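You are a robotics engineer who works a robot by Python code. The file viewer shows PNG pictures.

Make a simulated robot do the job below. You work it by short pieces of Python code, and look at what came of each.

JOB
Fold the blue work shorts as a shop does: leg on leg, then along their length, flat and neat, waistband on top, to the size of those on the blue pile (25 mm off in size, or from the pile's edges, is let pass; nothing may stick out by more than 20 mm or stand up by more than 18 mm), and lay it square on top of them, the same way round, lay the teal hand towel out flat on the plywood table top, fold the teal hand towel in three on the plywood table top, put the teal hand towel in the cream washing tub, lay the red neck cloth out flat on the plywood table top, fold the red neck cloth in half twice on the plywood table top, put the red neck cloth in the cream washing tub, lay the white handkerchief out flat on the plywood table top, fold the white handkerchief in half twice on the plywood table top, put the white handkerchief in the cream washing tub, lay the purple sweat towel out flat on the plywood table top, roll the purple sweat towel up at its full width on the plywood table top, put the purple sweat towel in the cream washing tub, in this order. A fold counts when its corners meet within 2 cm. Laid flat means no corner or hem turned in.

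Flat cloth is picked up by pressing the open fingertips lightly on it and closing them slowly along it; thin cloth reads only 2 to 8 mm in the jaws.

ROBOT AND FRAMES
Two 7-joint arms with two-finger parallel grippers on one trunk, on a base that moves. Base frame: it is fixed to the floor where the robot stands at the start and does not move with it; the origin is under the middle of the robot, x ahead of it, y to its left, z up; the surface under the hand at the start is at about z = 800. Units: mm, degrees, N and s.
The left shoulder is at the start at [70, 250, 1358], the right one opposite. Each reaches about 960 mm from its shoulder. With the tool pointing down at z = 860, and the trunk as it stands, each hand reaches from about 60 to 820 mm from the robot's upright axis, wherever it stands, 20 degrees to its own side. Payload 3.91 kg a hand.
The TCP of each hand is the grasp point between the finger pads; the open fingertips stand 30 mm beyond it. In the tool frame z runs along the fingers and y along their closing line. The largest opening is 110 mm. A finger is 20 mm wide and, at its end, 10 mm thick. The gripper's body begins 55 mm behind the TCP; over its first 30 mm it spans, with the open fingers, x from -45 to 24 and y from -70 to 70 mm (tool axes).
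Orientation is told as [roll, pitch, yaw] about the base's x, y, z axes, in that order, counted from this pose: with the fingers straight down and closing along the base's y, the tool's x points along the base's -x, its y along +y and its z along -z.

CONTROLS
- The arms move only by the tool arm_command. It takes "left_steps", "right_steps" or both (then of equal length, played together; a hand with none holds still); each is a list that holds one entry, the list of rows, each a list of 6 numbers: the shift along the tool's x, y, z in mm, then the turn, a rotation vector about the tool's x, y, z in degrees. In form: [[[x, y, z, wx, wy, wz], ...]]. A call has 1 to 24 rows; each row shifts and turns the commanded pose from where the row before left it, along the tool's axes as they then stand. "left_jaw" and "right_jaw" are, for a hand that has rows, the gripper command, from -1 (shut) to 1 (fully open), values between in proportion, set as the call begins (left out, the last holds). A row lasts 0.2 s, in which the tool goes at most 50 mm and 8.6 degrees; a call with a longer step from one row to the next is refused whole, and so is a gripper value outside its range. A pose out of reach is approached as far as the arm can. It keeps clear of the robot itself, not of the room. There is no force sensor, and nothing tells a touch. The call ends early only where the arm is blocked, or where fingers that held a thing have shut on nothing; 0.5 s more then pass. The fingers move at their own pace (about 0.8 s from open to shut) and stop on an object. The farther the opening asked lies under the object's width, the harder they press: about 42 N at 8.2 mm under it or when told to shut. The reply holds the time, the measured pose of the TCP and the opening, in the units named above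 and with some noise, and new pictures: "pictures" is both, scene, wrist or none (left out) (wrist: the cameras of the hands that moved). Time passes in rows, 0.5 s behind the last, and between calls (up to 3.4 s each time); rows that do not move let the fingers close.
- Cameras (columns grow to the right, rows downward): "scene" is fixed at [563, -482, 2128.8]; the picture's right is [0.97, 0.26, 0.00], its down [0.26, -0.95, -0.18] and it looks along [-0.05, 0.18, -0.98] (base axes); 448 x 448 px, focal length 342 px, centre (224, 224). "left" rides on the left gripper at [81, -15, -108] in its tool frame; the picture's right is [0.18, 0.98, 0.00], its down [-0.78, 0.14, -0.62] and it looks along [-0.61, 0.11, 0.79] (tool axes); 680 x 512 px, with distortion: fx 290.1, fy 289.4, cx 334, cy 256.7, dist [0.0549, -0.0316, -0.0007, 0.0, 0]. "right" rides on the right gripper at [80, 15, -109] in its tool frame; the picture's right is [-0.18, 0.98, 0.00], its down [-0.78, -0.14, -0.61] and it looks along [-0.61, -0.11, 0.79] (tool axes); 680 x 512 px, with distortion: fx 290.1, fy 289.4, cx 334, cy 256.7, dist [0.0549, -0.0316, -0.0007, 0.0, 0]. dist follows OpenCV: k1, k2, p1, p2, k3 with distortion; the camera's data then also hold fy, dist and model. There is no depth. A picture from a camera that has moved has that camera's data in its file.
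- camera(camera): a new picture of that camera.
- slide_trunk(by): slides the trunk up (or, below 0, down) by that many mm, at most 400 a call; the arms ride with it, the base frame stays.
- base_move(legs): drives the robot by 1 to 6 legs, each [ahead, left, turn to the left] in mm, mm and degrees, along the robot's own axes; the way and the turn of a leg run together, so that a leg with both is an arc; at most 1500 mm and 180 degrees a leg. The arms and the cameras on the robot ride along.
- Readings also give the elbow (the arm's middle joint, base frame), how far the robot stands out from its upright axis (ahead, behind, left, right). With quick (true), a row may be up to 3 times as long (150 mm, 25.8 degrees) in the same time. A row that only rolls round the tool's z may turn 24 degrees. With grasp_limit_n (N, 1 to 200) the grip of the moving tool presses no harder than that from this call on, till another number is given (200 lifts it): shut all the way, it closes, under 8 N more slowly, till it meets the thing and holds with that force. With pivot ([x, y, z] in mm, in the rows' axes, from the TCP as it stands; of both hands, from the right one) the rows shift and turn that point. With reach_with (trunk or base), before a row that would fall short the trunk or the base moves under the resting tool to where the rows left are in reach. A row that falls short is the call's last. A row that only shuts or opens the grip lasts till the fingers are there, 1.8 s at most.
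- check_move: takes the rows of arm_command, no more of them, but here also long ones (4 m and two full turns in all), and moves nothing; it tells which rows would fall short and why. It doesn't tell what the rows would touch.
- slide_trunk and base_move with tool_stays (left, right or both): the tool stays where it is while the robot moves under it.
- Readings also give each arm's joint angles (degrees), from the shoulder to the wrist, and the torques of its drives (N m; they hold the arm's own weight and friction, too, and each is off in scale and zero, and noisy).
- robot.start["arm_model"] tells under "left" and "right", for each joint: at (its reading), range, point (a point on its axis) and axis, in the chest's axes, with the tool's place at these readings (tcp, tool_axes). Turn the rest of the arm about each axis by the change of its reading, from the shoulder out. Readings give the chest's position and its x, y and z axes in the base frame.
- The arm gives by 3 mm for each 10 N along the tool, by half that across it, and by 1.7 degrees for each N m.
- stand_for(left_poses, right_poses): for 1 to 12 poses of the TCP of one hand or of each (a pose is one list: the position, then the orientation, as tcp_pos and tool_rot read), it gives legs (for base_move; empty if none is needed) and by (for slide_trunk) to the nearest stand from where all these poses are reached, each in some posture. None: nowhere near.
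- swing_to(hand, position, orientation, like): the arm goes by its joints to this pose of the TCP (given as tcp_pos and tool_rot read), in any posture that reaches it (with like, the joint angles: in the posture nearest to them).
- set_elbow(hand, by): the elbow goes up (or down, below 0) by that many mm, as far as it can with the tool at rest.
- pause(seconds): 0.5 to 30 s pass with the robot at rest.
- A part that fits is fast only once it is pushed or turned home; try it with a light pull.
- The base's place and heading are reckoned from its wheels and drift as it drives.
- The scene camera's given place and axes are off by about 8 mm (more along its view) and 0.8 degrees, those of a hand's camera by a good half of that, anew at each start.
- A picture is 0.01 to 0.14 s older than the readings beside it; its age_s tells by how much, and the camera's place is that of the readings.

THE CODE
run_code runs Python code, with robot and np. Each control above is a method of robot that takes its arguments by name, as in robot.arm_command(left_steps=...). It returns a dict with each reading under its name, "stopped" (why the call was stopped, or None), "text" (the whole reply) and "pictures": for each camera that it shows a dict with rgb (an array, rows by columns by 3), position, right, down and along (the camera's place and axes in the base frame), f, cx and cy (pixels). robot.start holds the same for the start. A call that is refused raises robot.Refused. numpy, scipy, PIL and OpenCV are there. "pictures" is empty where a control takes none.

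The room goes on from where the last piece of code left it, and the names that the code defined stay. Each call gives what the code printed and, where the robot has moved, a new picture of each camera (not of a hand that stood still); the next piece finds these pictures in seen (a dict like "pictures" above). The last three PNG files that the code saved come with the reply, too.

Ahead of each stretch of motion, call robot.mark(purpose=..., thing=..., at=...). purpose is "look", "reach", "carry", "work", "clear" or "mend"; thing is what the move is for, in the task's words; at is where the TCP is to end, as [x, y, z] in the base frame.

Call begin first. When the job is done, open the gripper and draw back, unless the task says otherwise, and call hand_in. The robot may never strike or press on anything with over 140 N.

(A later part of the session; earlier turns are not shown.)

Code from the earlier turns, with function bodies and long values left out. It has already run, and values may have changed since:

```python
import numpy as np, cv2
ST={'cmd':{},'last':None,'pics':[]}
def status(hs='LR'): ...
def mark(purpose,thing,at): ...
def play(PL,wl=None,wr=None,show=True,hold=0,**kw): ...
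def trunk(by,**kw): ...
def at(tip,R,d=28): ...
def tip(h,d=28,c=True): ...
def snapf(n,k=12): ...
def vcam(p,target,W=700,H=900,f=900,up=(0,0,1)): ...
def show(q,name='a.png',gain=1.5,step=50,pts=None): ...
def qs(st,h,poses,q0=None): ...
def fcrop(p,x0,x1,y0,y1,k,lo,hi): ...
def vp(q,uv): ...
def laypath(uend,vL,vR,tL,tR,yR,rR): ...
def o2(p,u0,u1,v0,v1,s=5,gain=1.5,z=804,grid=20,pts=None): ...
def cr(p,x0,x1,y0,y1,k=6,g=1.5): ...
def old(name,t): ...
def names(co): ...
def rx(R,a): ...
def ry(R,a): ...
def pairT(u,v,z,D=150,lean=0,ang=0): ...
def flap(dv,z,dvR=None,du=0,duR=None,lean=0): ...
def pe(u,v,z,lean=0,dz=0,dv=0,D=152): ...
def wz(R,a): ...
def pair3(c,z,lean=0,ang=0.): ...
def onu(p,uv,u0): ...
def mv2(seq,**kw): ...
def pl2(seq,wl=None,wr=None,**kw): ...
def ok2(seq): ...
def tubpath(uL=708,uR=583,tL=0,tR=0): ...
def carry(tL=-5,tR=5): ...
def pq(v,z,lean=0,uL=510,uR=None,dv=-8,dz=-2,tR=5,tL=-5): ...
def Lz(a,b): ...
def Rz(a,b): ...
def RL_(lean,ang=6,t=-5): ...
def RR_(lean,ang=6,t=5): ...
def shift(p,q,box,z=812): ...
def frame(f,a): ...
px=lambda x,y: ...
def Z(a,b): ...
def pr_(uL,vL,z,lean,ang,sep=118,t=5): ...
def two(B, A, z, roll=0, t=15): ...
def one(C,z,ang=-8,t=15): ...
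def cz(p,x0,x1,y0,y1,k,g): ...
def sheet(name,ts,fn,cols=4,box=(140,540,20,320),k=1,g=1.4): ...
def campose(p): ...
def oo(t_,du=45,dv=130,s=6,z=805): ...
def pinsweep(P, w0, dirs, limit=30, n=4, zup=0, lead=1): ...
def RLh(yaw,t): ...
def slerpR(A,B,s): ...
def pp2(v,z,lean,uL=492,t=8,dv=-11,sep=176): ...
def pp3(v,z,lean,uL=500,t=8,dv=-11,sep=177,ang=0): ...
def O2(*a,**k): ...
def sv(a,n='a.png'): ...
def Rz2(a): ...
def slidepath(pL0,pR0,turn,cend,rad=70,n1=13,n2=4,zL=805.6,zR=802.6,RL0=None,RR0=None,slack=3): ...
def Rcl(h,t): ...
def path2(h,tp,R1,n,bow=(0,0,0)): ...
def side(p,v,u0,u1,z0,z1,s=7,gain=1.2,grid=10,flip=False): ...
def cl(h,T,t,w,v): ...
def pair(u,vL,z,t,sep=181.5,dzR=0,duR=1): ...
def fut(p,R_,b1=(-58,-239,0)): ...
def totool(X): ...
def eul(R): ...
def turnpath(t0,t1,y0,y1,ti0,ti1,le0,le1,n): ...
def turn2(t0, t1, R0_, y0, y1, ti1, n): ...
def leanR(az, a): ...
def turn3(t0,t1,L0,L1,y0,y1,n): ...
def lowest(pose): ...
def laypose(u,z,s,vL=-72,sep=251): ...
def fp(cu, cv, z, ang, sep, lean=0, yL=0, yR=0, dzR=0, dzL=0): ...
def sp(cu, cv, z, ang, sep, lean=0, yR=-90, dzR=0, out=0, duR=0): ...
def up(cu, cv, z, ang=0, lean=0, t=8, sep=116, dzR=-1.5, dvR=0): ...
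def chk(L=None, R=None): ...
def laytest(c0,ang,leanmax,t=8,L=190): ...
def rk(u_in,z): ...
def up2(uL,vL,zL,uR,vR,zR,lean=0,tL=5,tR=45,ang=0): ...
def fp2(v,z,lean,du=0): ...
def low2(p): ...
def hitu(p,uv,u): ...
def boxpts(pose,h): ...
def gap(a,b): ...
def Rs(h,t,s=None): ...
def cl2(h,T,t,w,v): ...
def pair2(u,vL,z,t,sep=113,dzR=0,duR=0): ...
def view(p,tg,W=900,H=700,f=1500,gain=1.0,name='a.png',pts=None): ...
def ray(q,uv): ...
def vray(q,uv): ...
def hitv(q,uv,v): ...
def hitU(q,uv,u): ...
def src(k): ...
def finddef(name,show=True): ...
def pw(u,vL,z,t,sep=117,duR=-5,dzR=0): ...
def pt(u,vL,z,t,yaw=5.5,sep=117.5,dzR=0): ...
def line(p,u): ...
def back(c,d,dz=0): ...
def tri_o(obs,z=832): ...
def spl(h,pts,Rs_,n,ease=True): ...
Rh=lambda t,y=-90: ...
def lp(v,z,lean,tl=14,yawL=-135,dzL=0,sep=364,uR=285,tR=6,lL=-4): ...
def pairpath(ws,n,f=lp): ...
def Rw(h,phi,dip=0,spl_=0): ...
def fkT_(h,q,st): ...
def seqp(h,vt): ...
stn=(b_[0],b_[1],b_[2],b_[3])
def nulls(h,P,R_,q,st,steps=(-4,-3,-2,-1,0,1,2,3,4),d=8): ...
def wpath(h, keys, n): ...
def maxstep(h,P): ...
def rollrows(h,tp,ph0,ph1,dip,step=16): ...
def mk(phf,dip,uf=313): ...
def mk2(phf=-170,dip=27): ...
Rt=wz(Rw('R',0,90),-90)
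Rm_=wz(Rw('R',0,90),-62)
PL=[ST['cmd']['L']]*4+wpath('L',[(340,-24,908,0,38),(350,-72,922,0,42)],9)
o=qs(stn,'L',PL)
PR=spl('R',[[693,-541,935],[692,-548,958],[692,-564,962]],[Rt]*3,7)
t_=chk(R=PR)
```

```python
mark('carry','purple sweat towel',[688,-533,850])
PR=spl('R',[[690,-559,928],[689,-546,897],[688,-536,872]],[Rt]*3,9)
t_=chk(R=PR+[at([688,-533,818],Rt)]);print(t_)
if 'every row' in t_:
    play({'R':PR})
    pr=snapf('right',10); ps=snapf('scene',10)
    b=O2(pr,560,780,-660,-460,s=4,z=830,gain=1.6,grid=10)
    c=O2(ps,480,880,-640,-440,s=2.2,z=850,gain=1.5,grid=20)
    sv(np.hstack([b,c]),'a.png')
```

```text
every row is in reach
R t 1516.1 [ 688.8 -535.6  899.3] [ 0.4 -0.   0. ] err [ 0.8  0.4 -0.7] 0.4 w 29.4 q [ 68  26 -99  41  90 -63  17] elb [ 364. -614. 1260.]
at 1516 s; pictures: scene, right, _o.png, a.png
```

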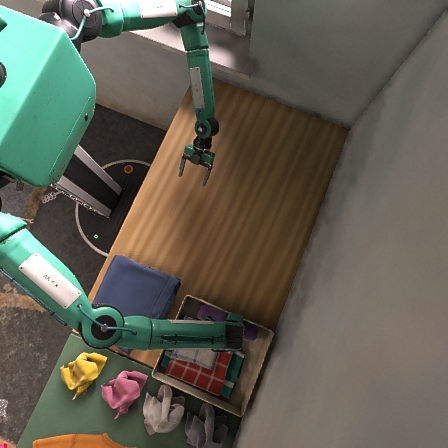

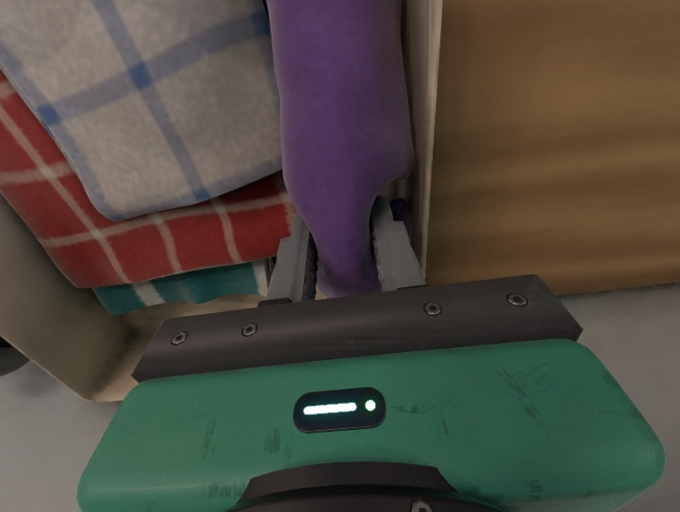

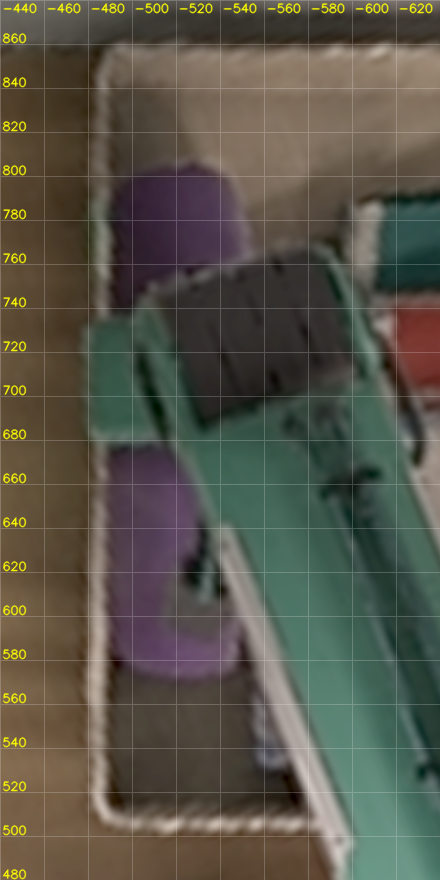

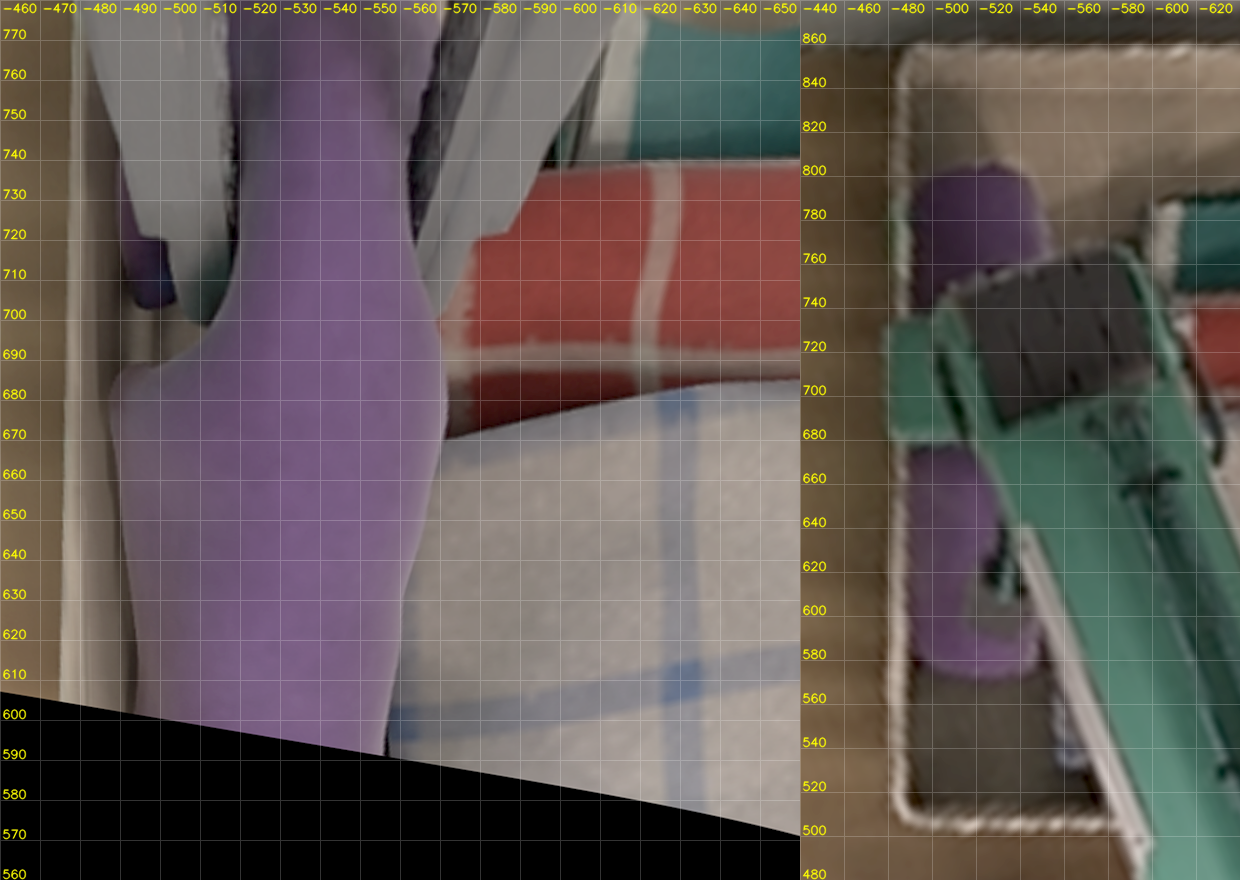

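```python
PR=spl('R',[[686,-533,848],[685,-532,825]],[Rt]*2,8)
t_=chk(R=PR);print(t_)
if 'every row' in t_:
    play({'R':PR})
    pr=snapf('right',10); ps=snapf('scene',10)
    b=O2(pr,560,780,-660,-460,s=4,z=830,gain=1.6,grid=10)
    c=O2(ps,480,880,-640,-440,s=2.2,z=835,gain=1.5,grid=20)
    sv(np.hstack([b,c]),'a.png')
```

```text
every row is in reach
R t 1518.1 [ 685.8 -531.3  852.4] [ 0.4 -0.   0. ] err [ 0.8  0.7 -0.6] 0.4 w 29.4 q [ 63  20 -97  31  90 -60  12] elb [ 364. -579. 1228.]
at 1518 s; pictures: scene, right, _o.png, a.png
```

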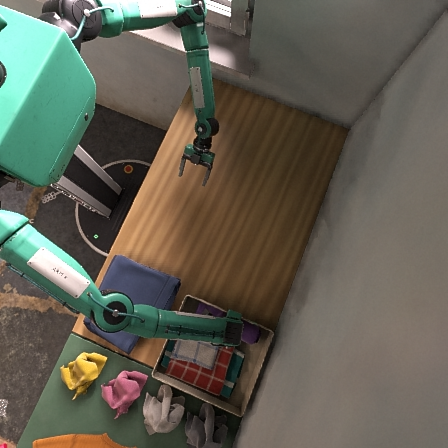

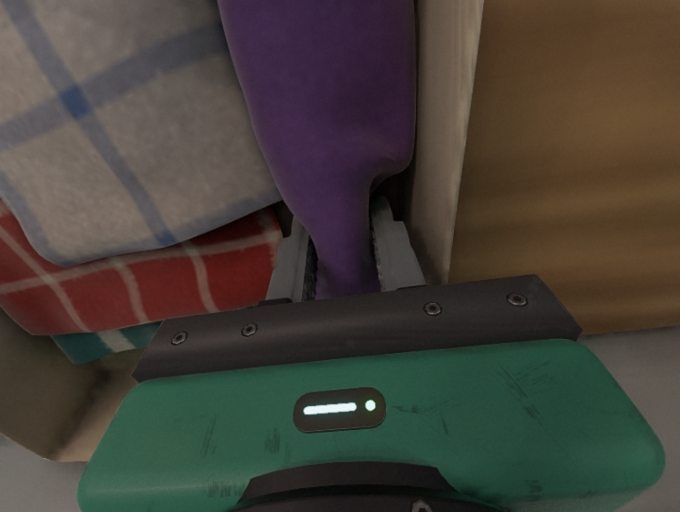

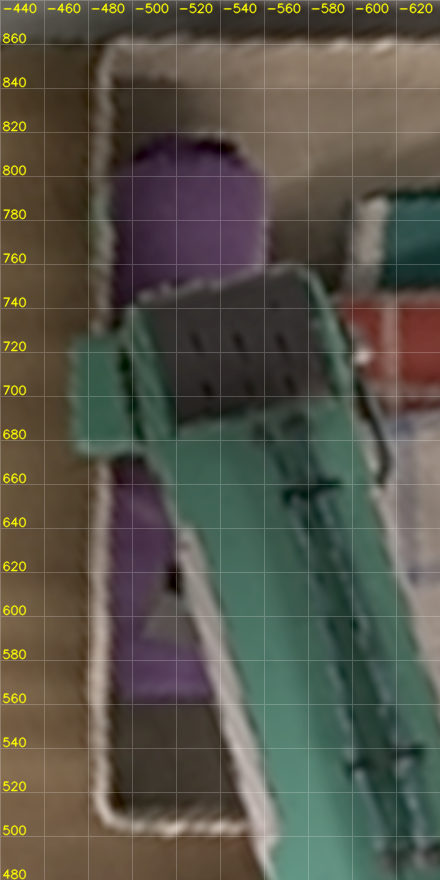

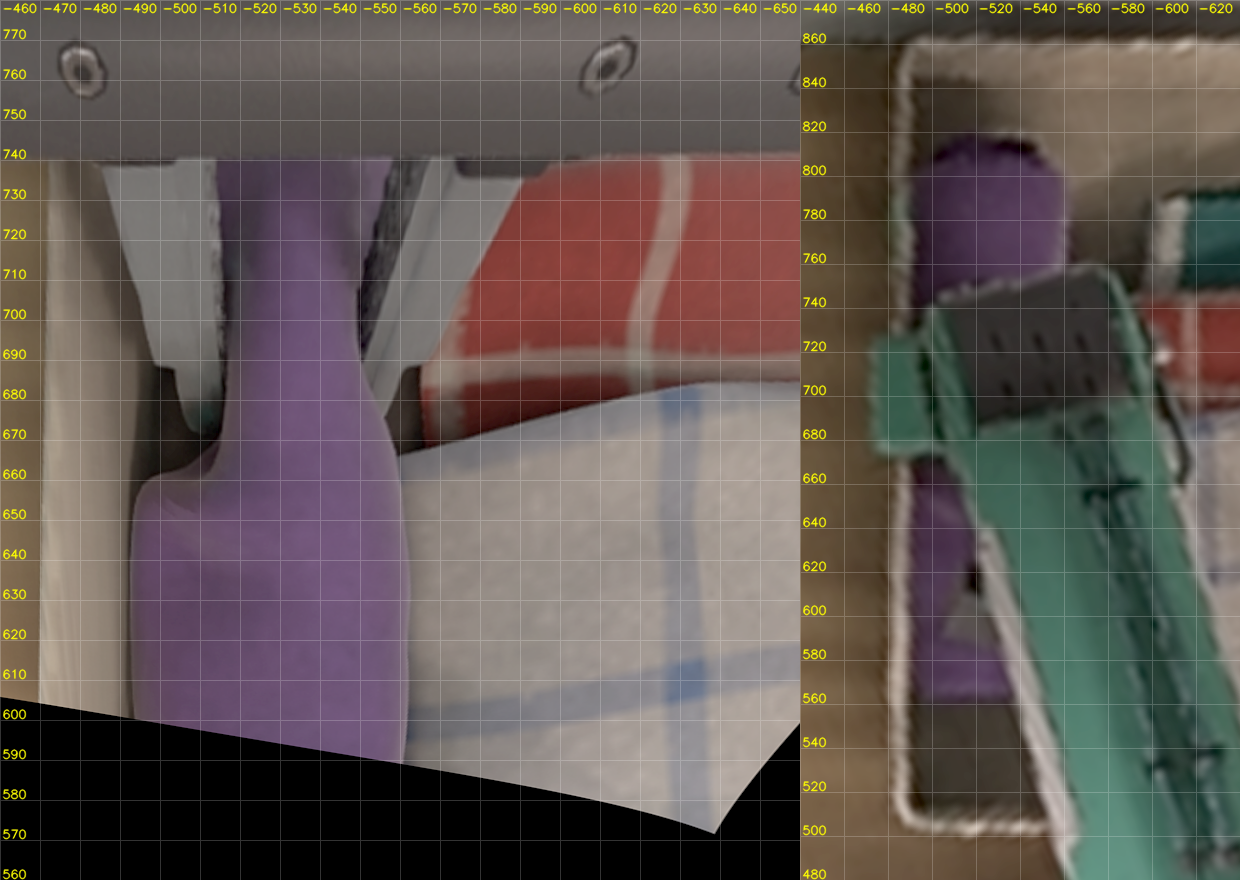

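```python
mark('clear','purple sweat towel',[685,-546,930])
play({'R':[at([685,-536,825],Rt)]},show=False)
play({'R':[at([685,-536,825],Rt),at([685,-540,830],Rt),at([685,-544,836],Rt)]},None,42,show=False)
play({'R':[at([685,-544,837],Rt),at([685,-546,846],Rt),at([685,-548,856],Rt)]},None,58)
pr=snapf('right',8)
b=O2(pr,560,780,-660,-460,s=4,z=835,gain=1.6,grid=10)
```

```text
R t 1525.8 [ 686.  -548.1  883.7] [ 0.1 -0.1 -0.1] err [ 1.  -0.1 -0.3] 0.2 w 57.6 q [ 67  25 -99  38  92 -62  14] elb [ 362. -610. 1252.]
at 1526 s; pictures: scene, right, _o.png
```

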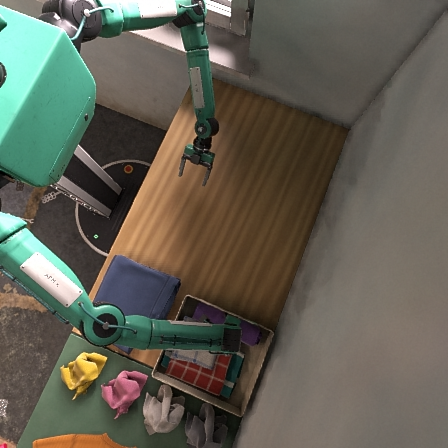

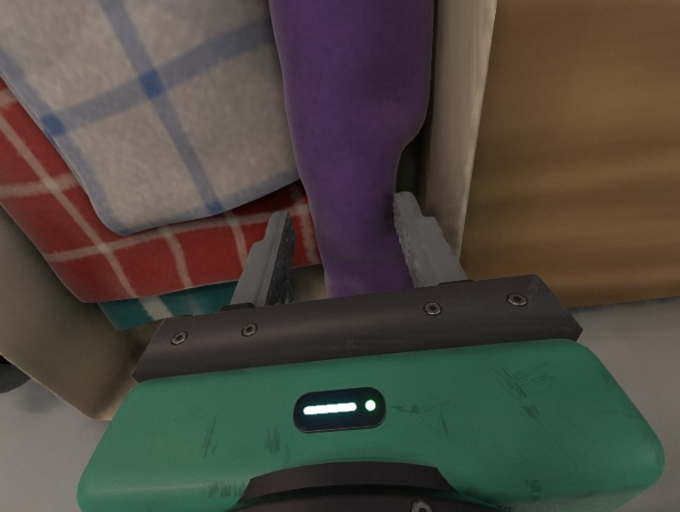

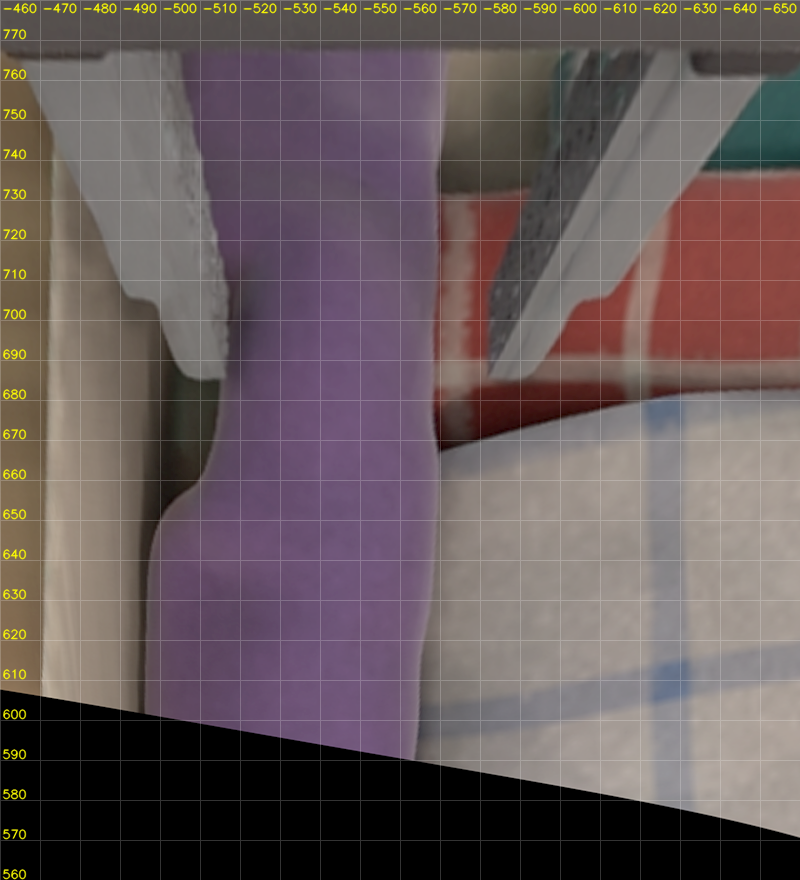

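```python
mark('clear','purple sweat towel',[500,-580,1030])
PR=spl('R',[[685,-549,905],[650,-556,965],[560,-580,1000]],[Rt,Rt,Rt],9)
t_=chk(R=PR);print(t_)
if 'every row' in t_:
    play({'R':PR[:3]},show=False)
    play({'R':PR[3:]},None,100)
    pr=snapf('right',12); ps=snapf('scene',10)
    b=O2(pr,490,870,-810,-460,s=2.5,z=828,gain=1.6,grid=20)
    c=O2(ps,490,870,-810,-460,s=2.5,z=828,gain=1.5,grid=20)
    sv(np.hstack([b,c]),'a.png')
```

```text
every row is in reach
R t 1528.6 [ 561.3 -579.9 1028.3] [ 0.2 -0.1  0. ] err [1.3 0.1 0.3] 0.2 w 99.8 q [  80   54 -103   89   84  -69   37] elb [ 269. -771. 1353.]
at 1529 s; pictures: scene, right, _o.png, a.png
```

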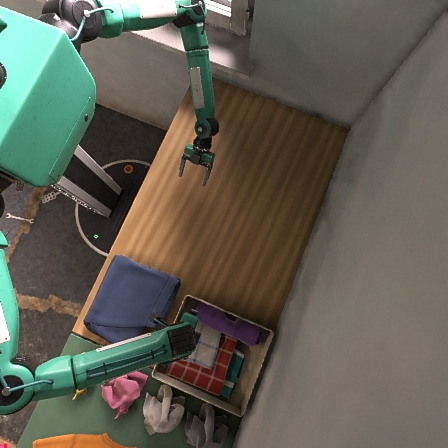

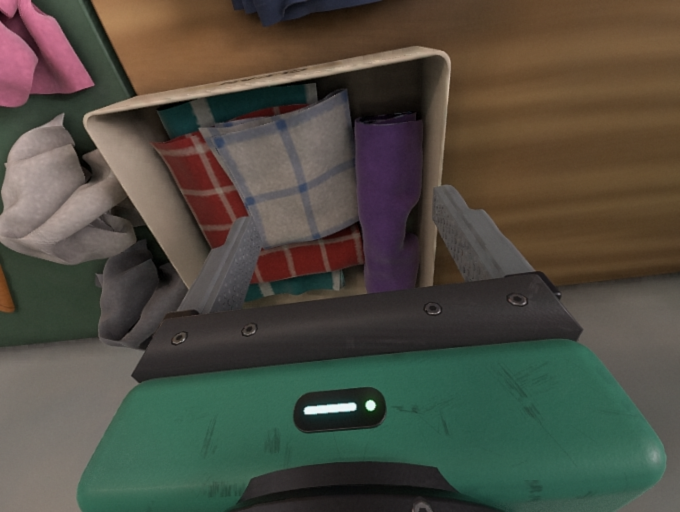

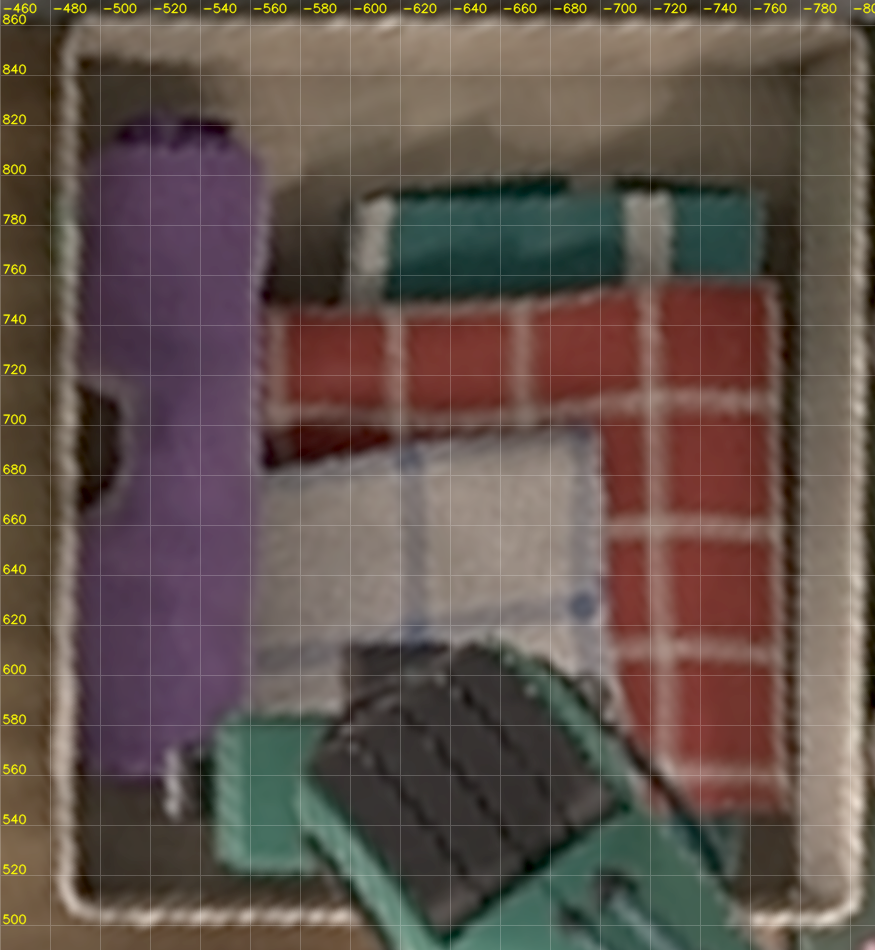

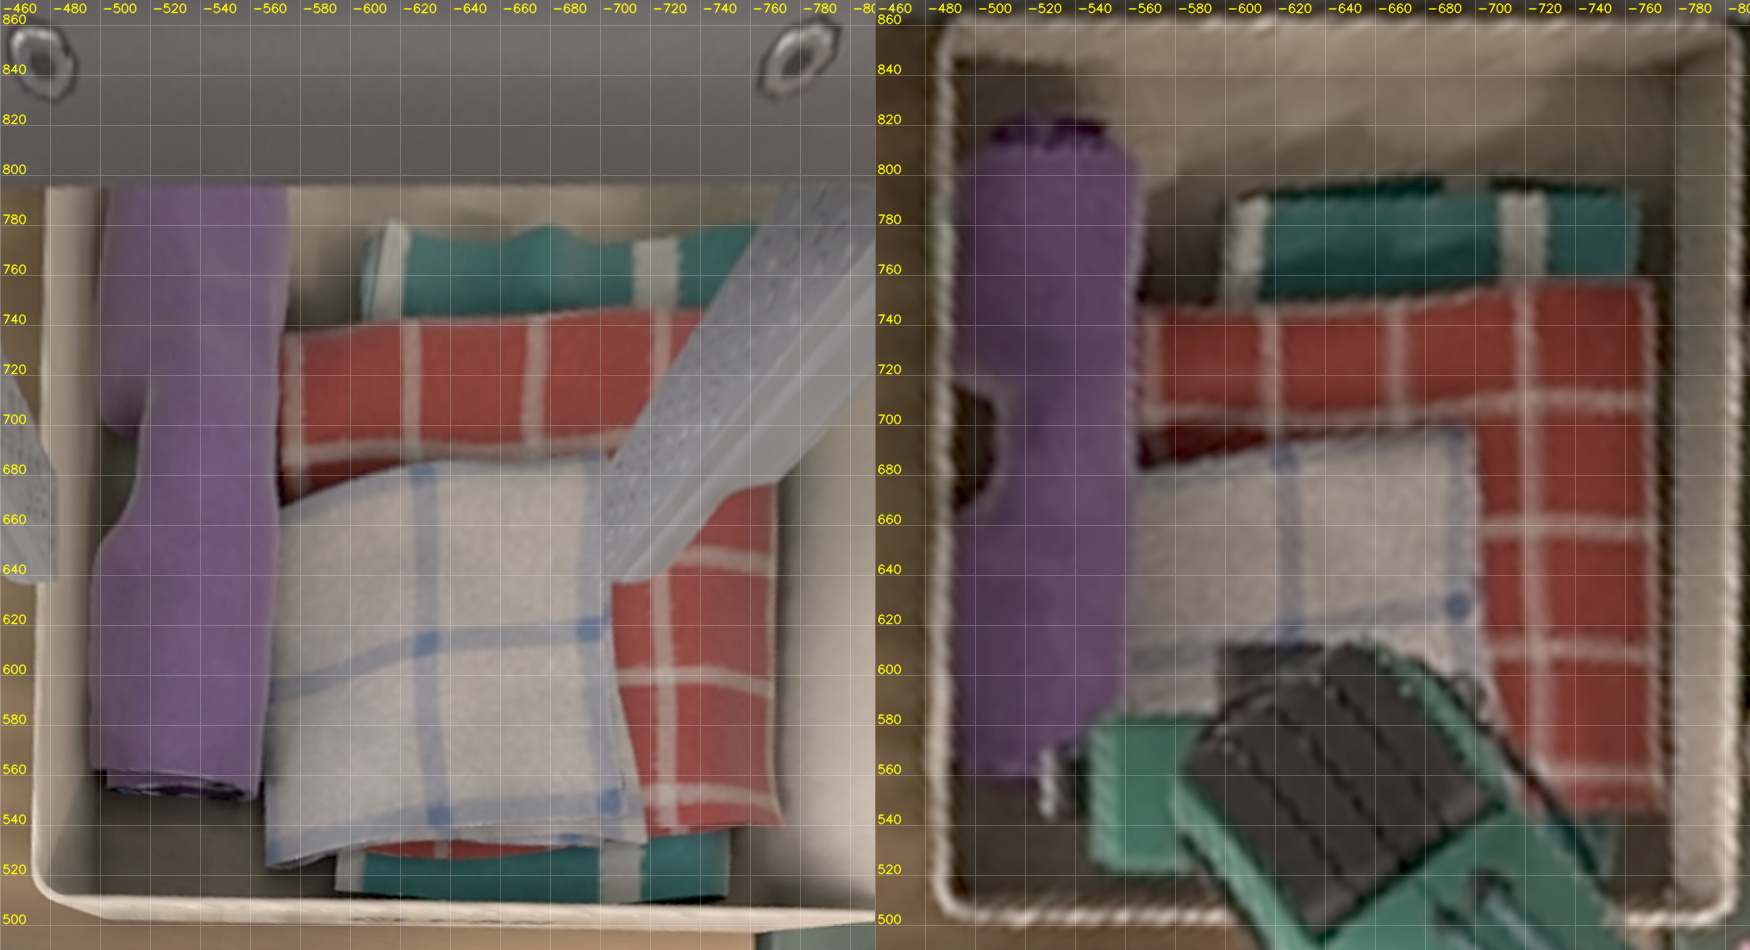

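```python
pr=snapf('right',20); ps=snapf('scene',16); pl=snapf('left',12)
q=vcam(pr,[556,-530,828],800,600,4200,[1,0,0]);show(q,'/tmp/a.png',gain=2.2)
c=O2(ps,150,520,-800,-400,s=2.2,z=835,gain=1.6,grid=20)
q=vcam(pl,[330,-445,822],1000,300,1300,[0,0,1]);show(q,'/tmp/b.png',gain=1.6)
status()
```

```text
L t 1528.6 [349.7 -51.4 860.8] [-89.8  48.3  -0.1] err [ 0.3 -0.6 -0.7] 0.1 w 89.6 q [ 36  53 -87 100 -75  26 103] elb [ 176.  349. 1192.]
R t 1528.6 [ 561.3 -579.9 1028.3] [ 0.2 -0.1  0. ] err [1.3 0.1 0.3] 0.2 w 99.8 q [  80   54 -103   89   84  -69   37] elb [ 269. -771. 1353.]
at 1529 s; pictures: a.png, _o.png, b.png
```

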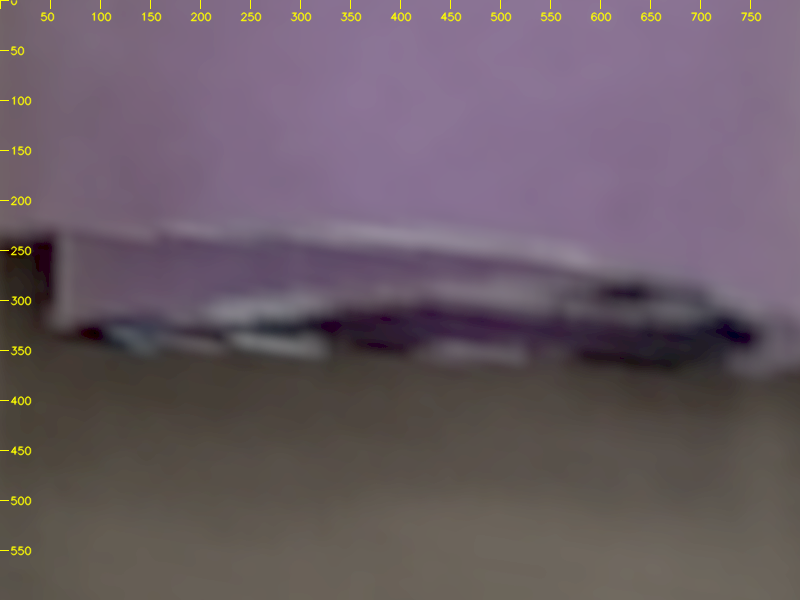

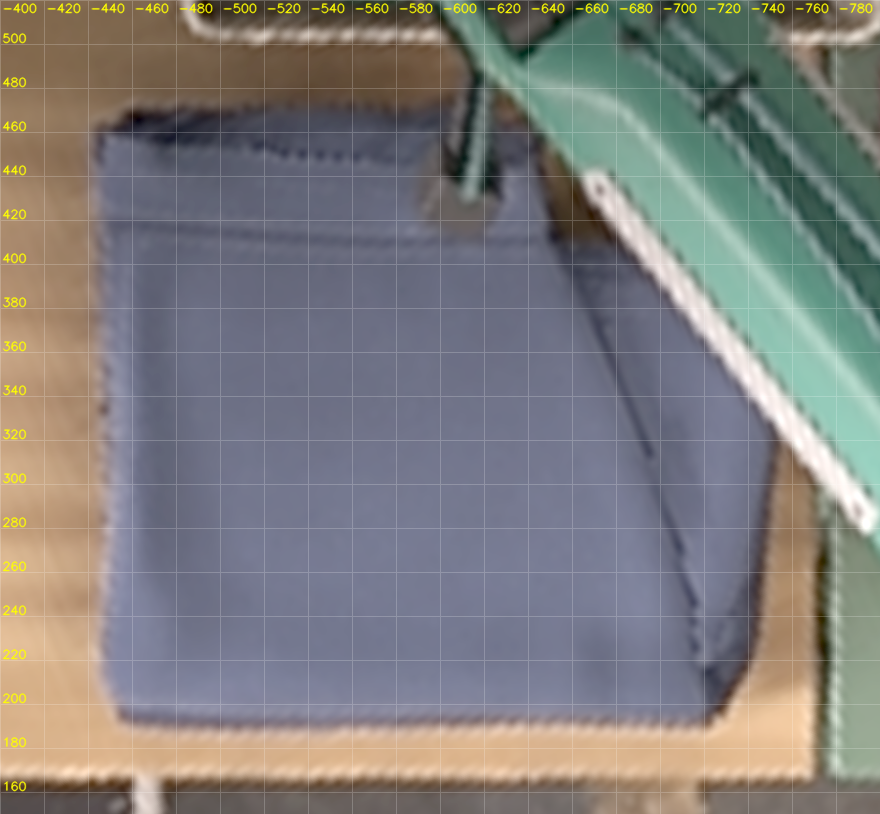

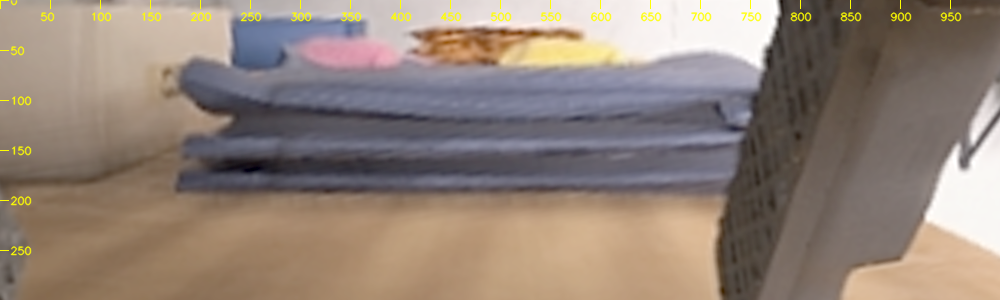

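```python
cands=[p for p in ST['pics'] if p.get('name')=='scene' and 'f32' in p and p.get('t') and 1339<p['t']<1341]
p0=cands[-1]
a=O2(p0,150,880,-820,-400,s=1.4,z=835,gain=1.5,grid=50); b=O2(ps,150,880,-820,-400,s=1.4,z=835,gain=1.5,grid=50)
d=np.clip(np.abs(a.astype(int)-b.astype(int))*3,0,255).astype(np.uint8)
sv(np.hstack([a,b,d]),'a.png')
```

```text
at 1529 s; pictures: _o.png, a.png
```

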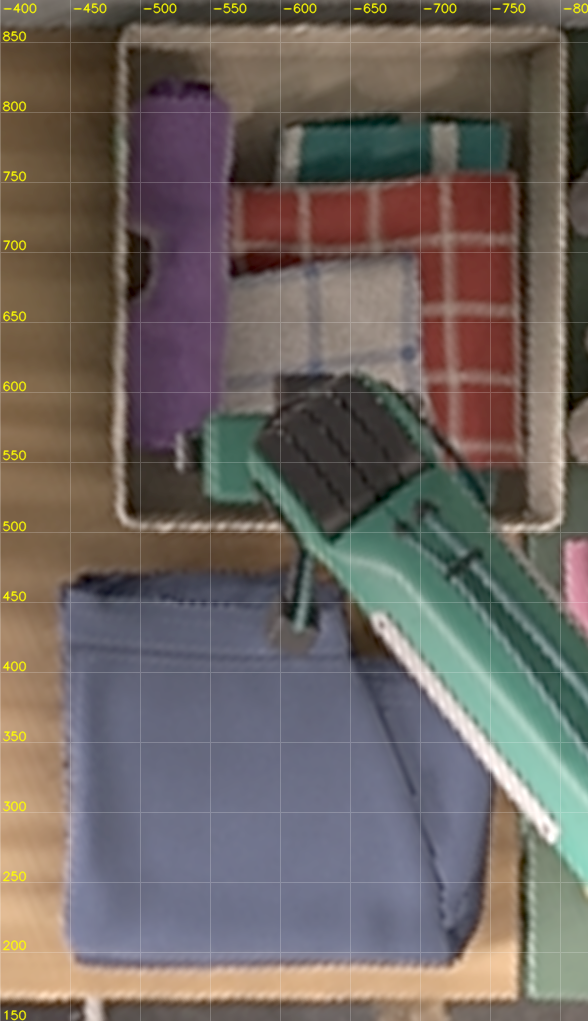

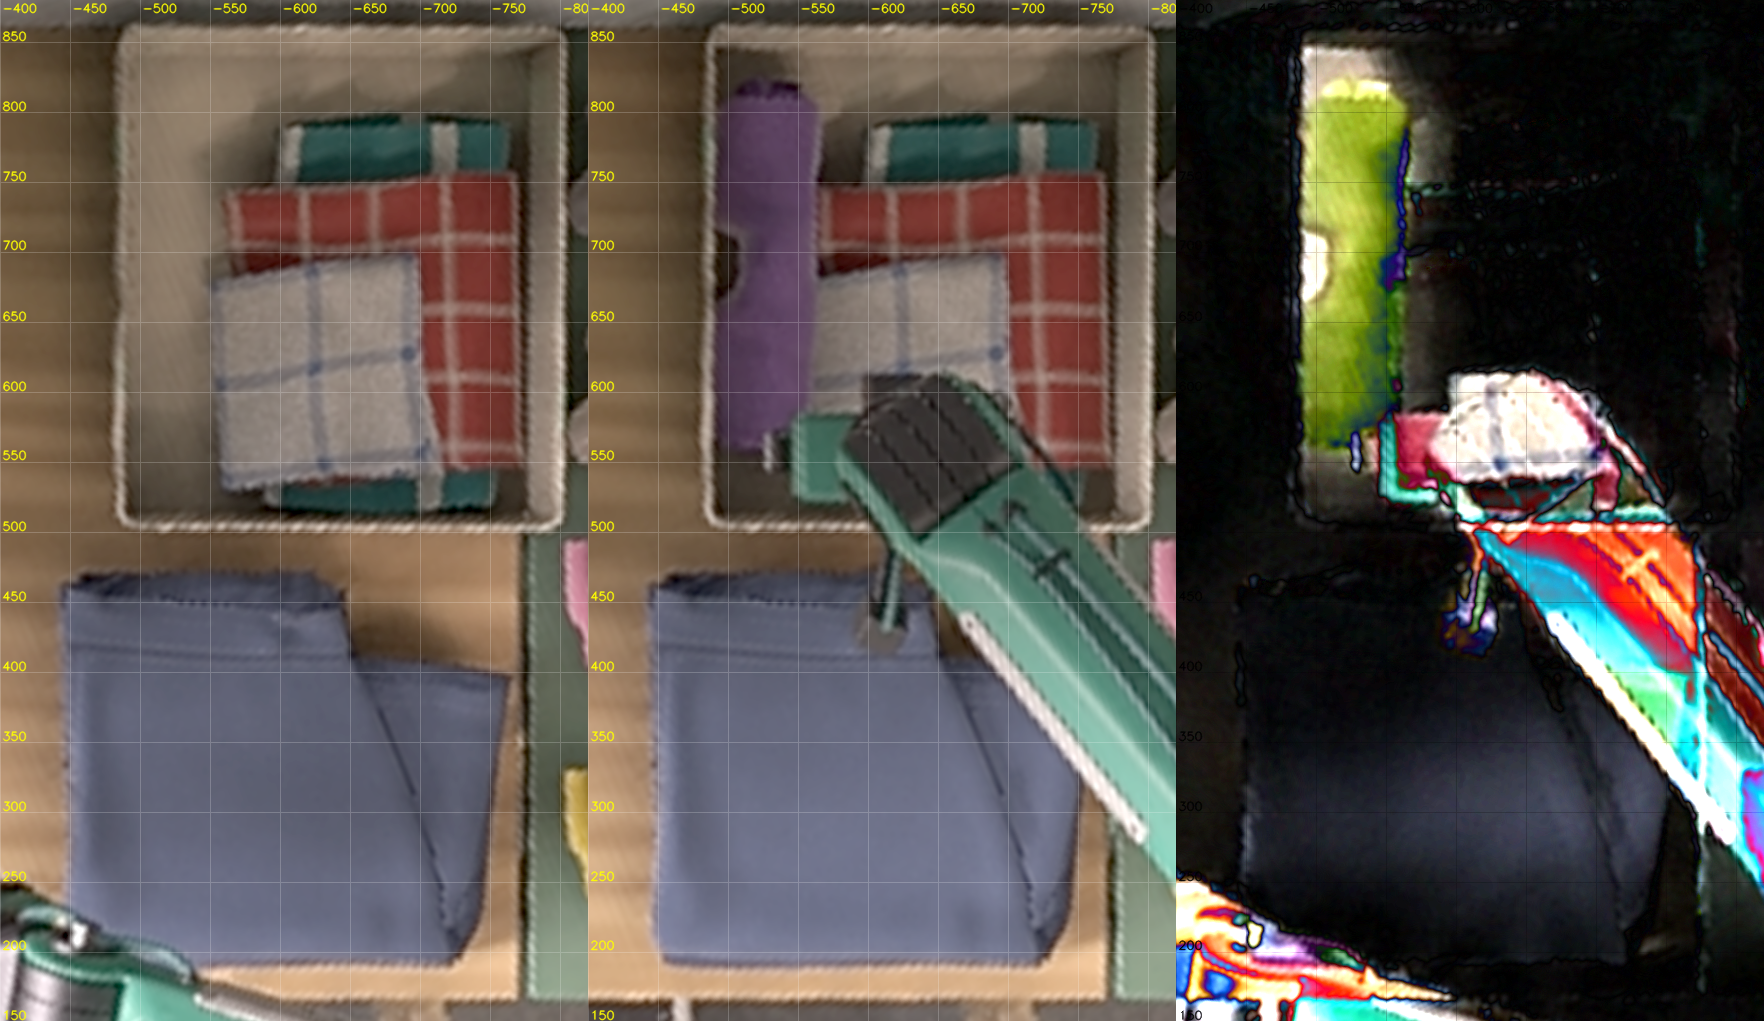

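Request:
hand_in()

```text
Handed in.
```

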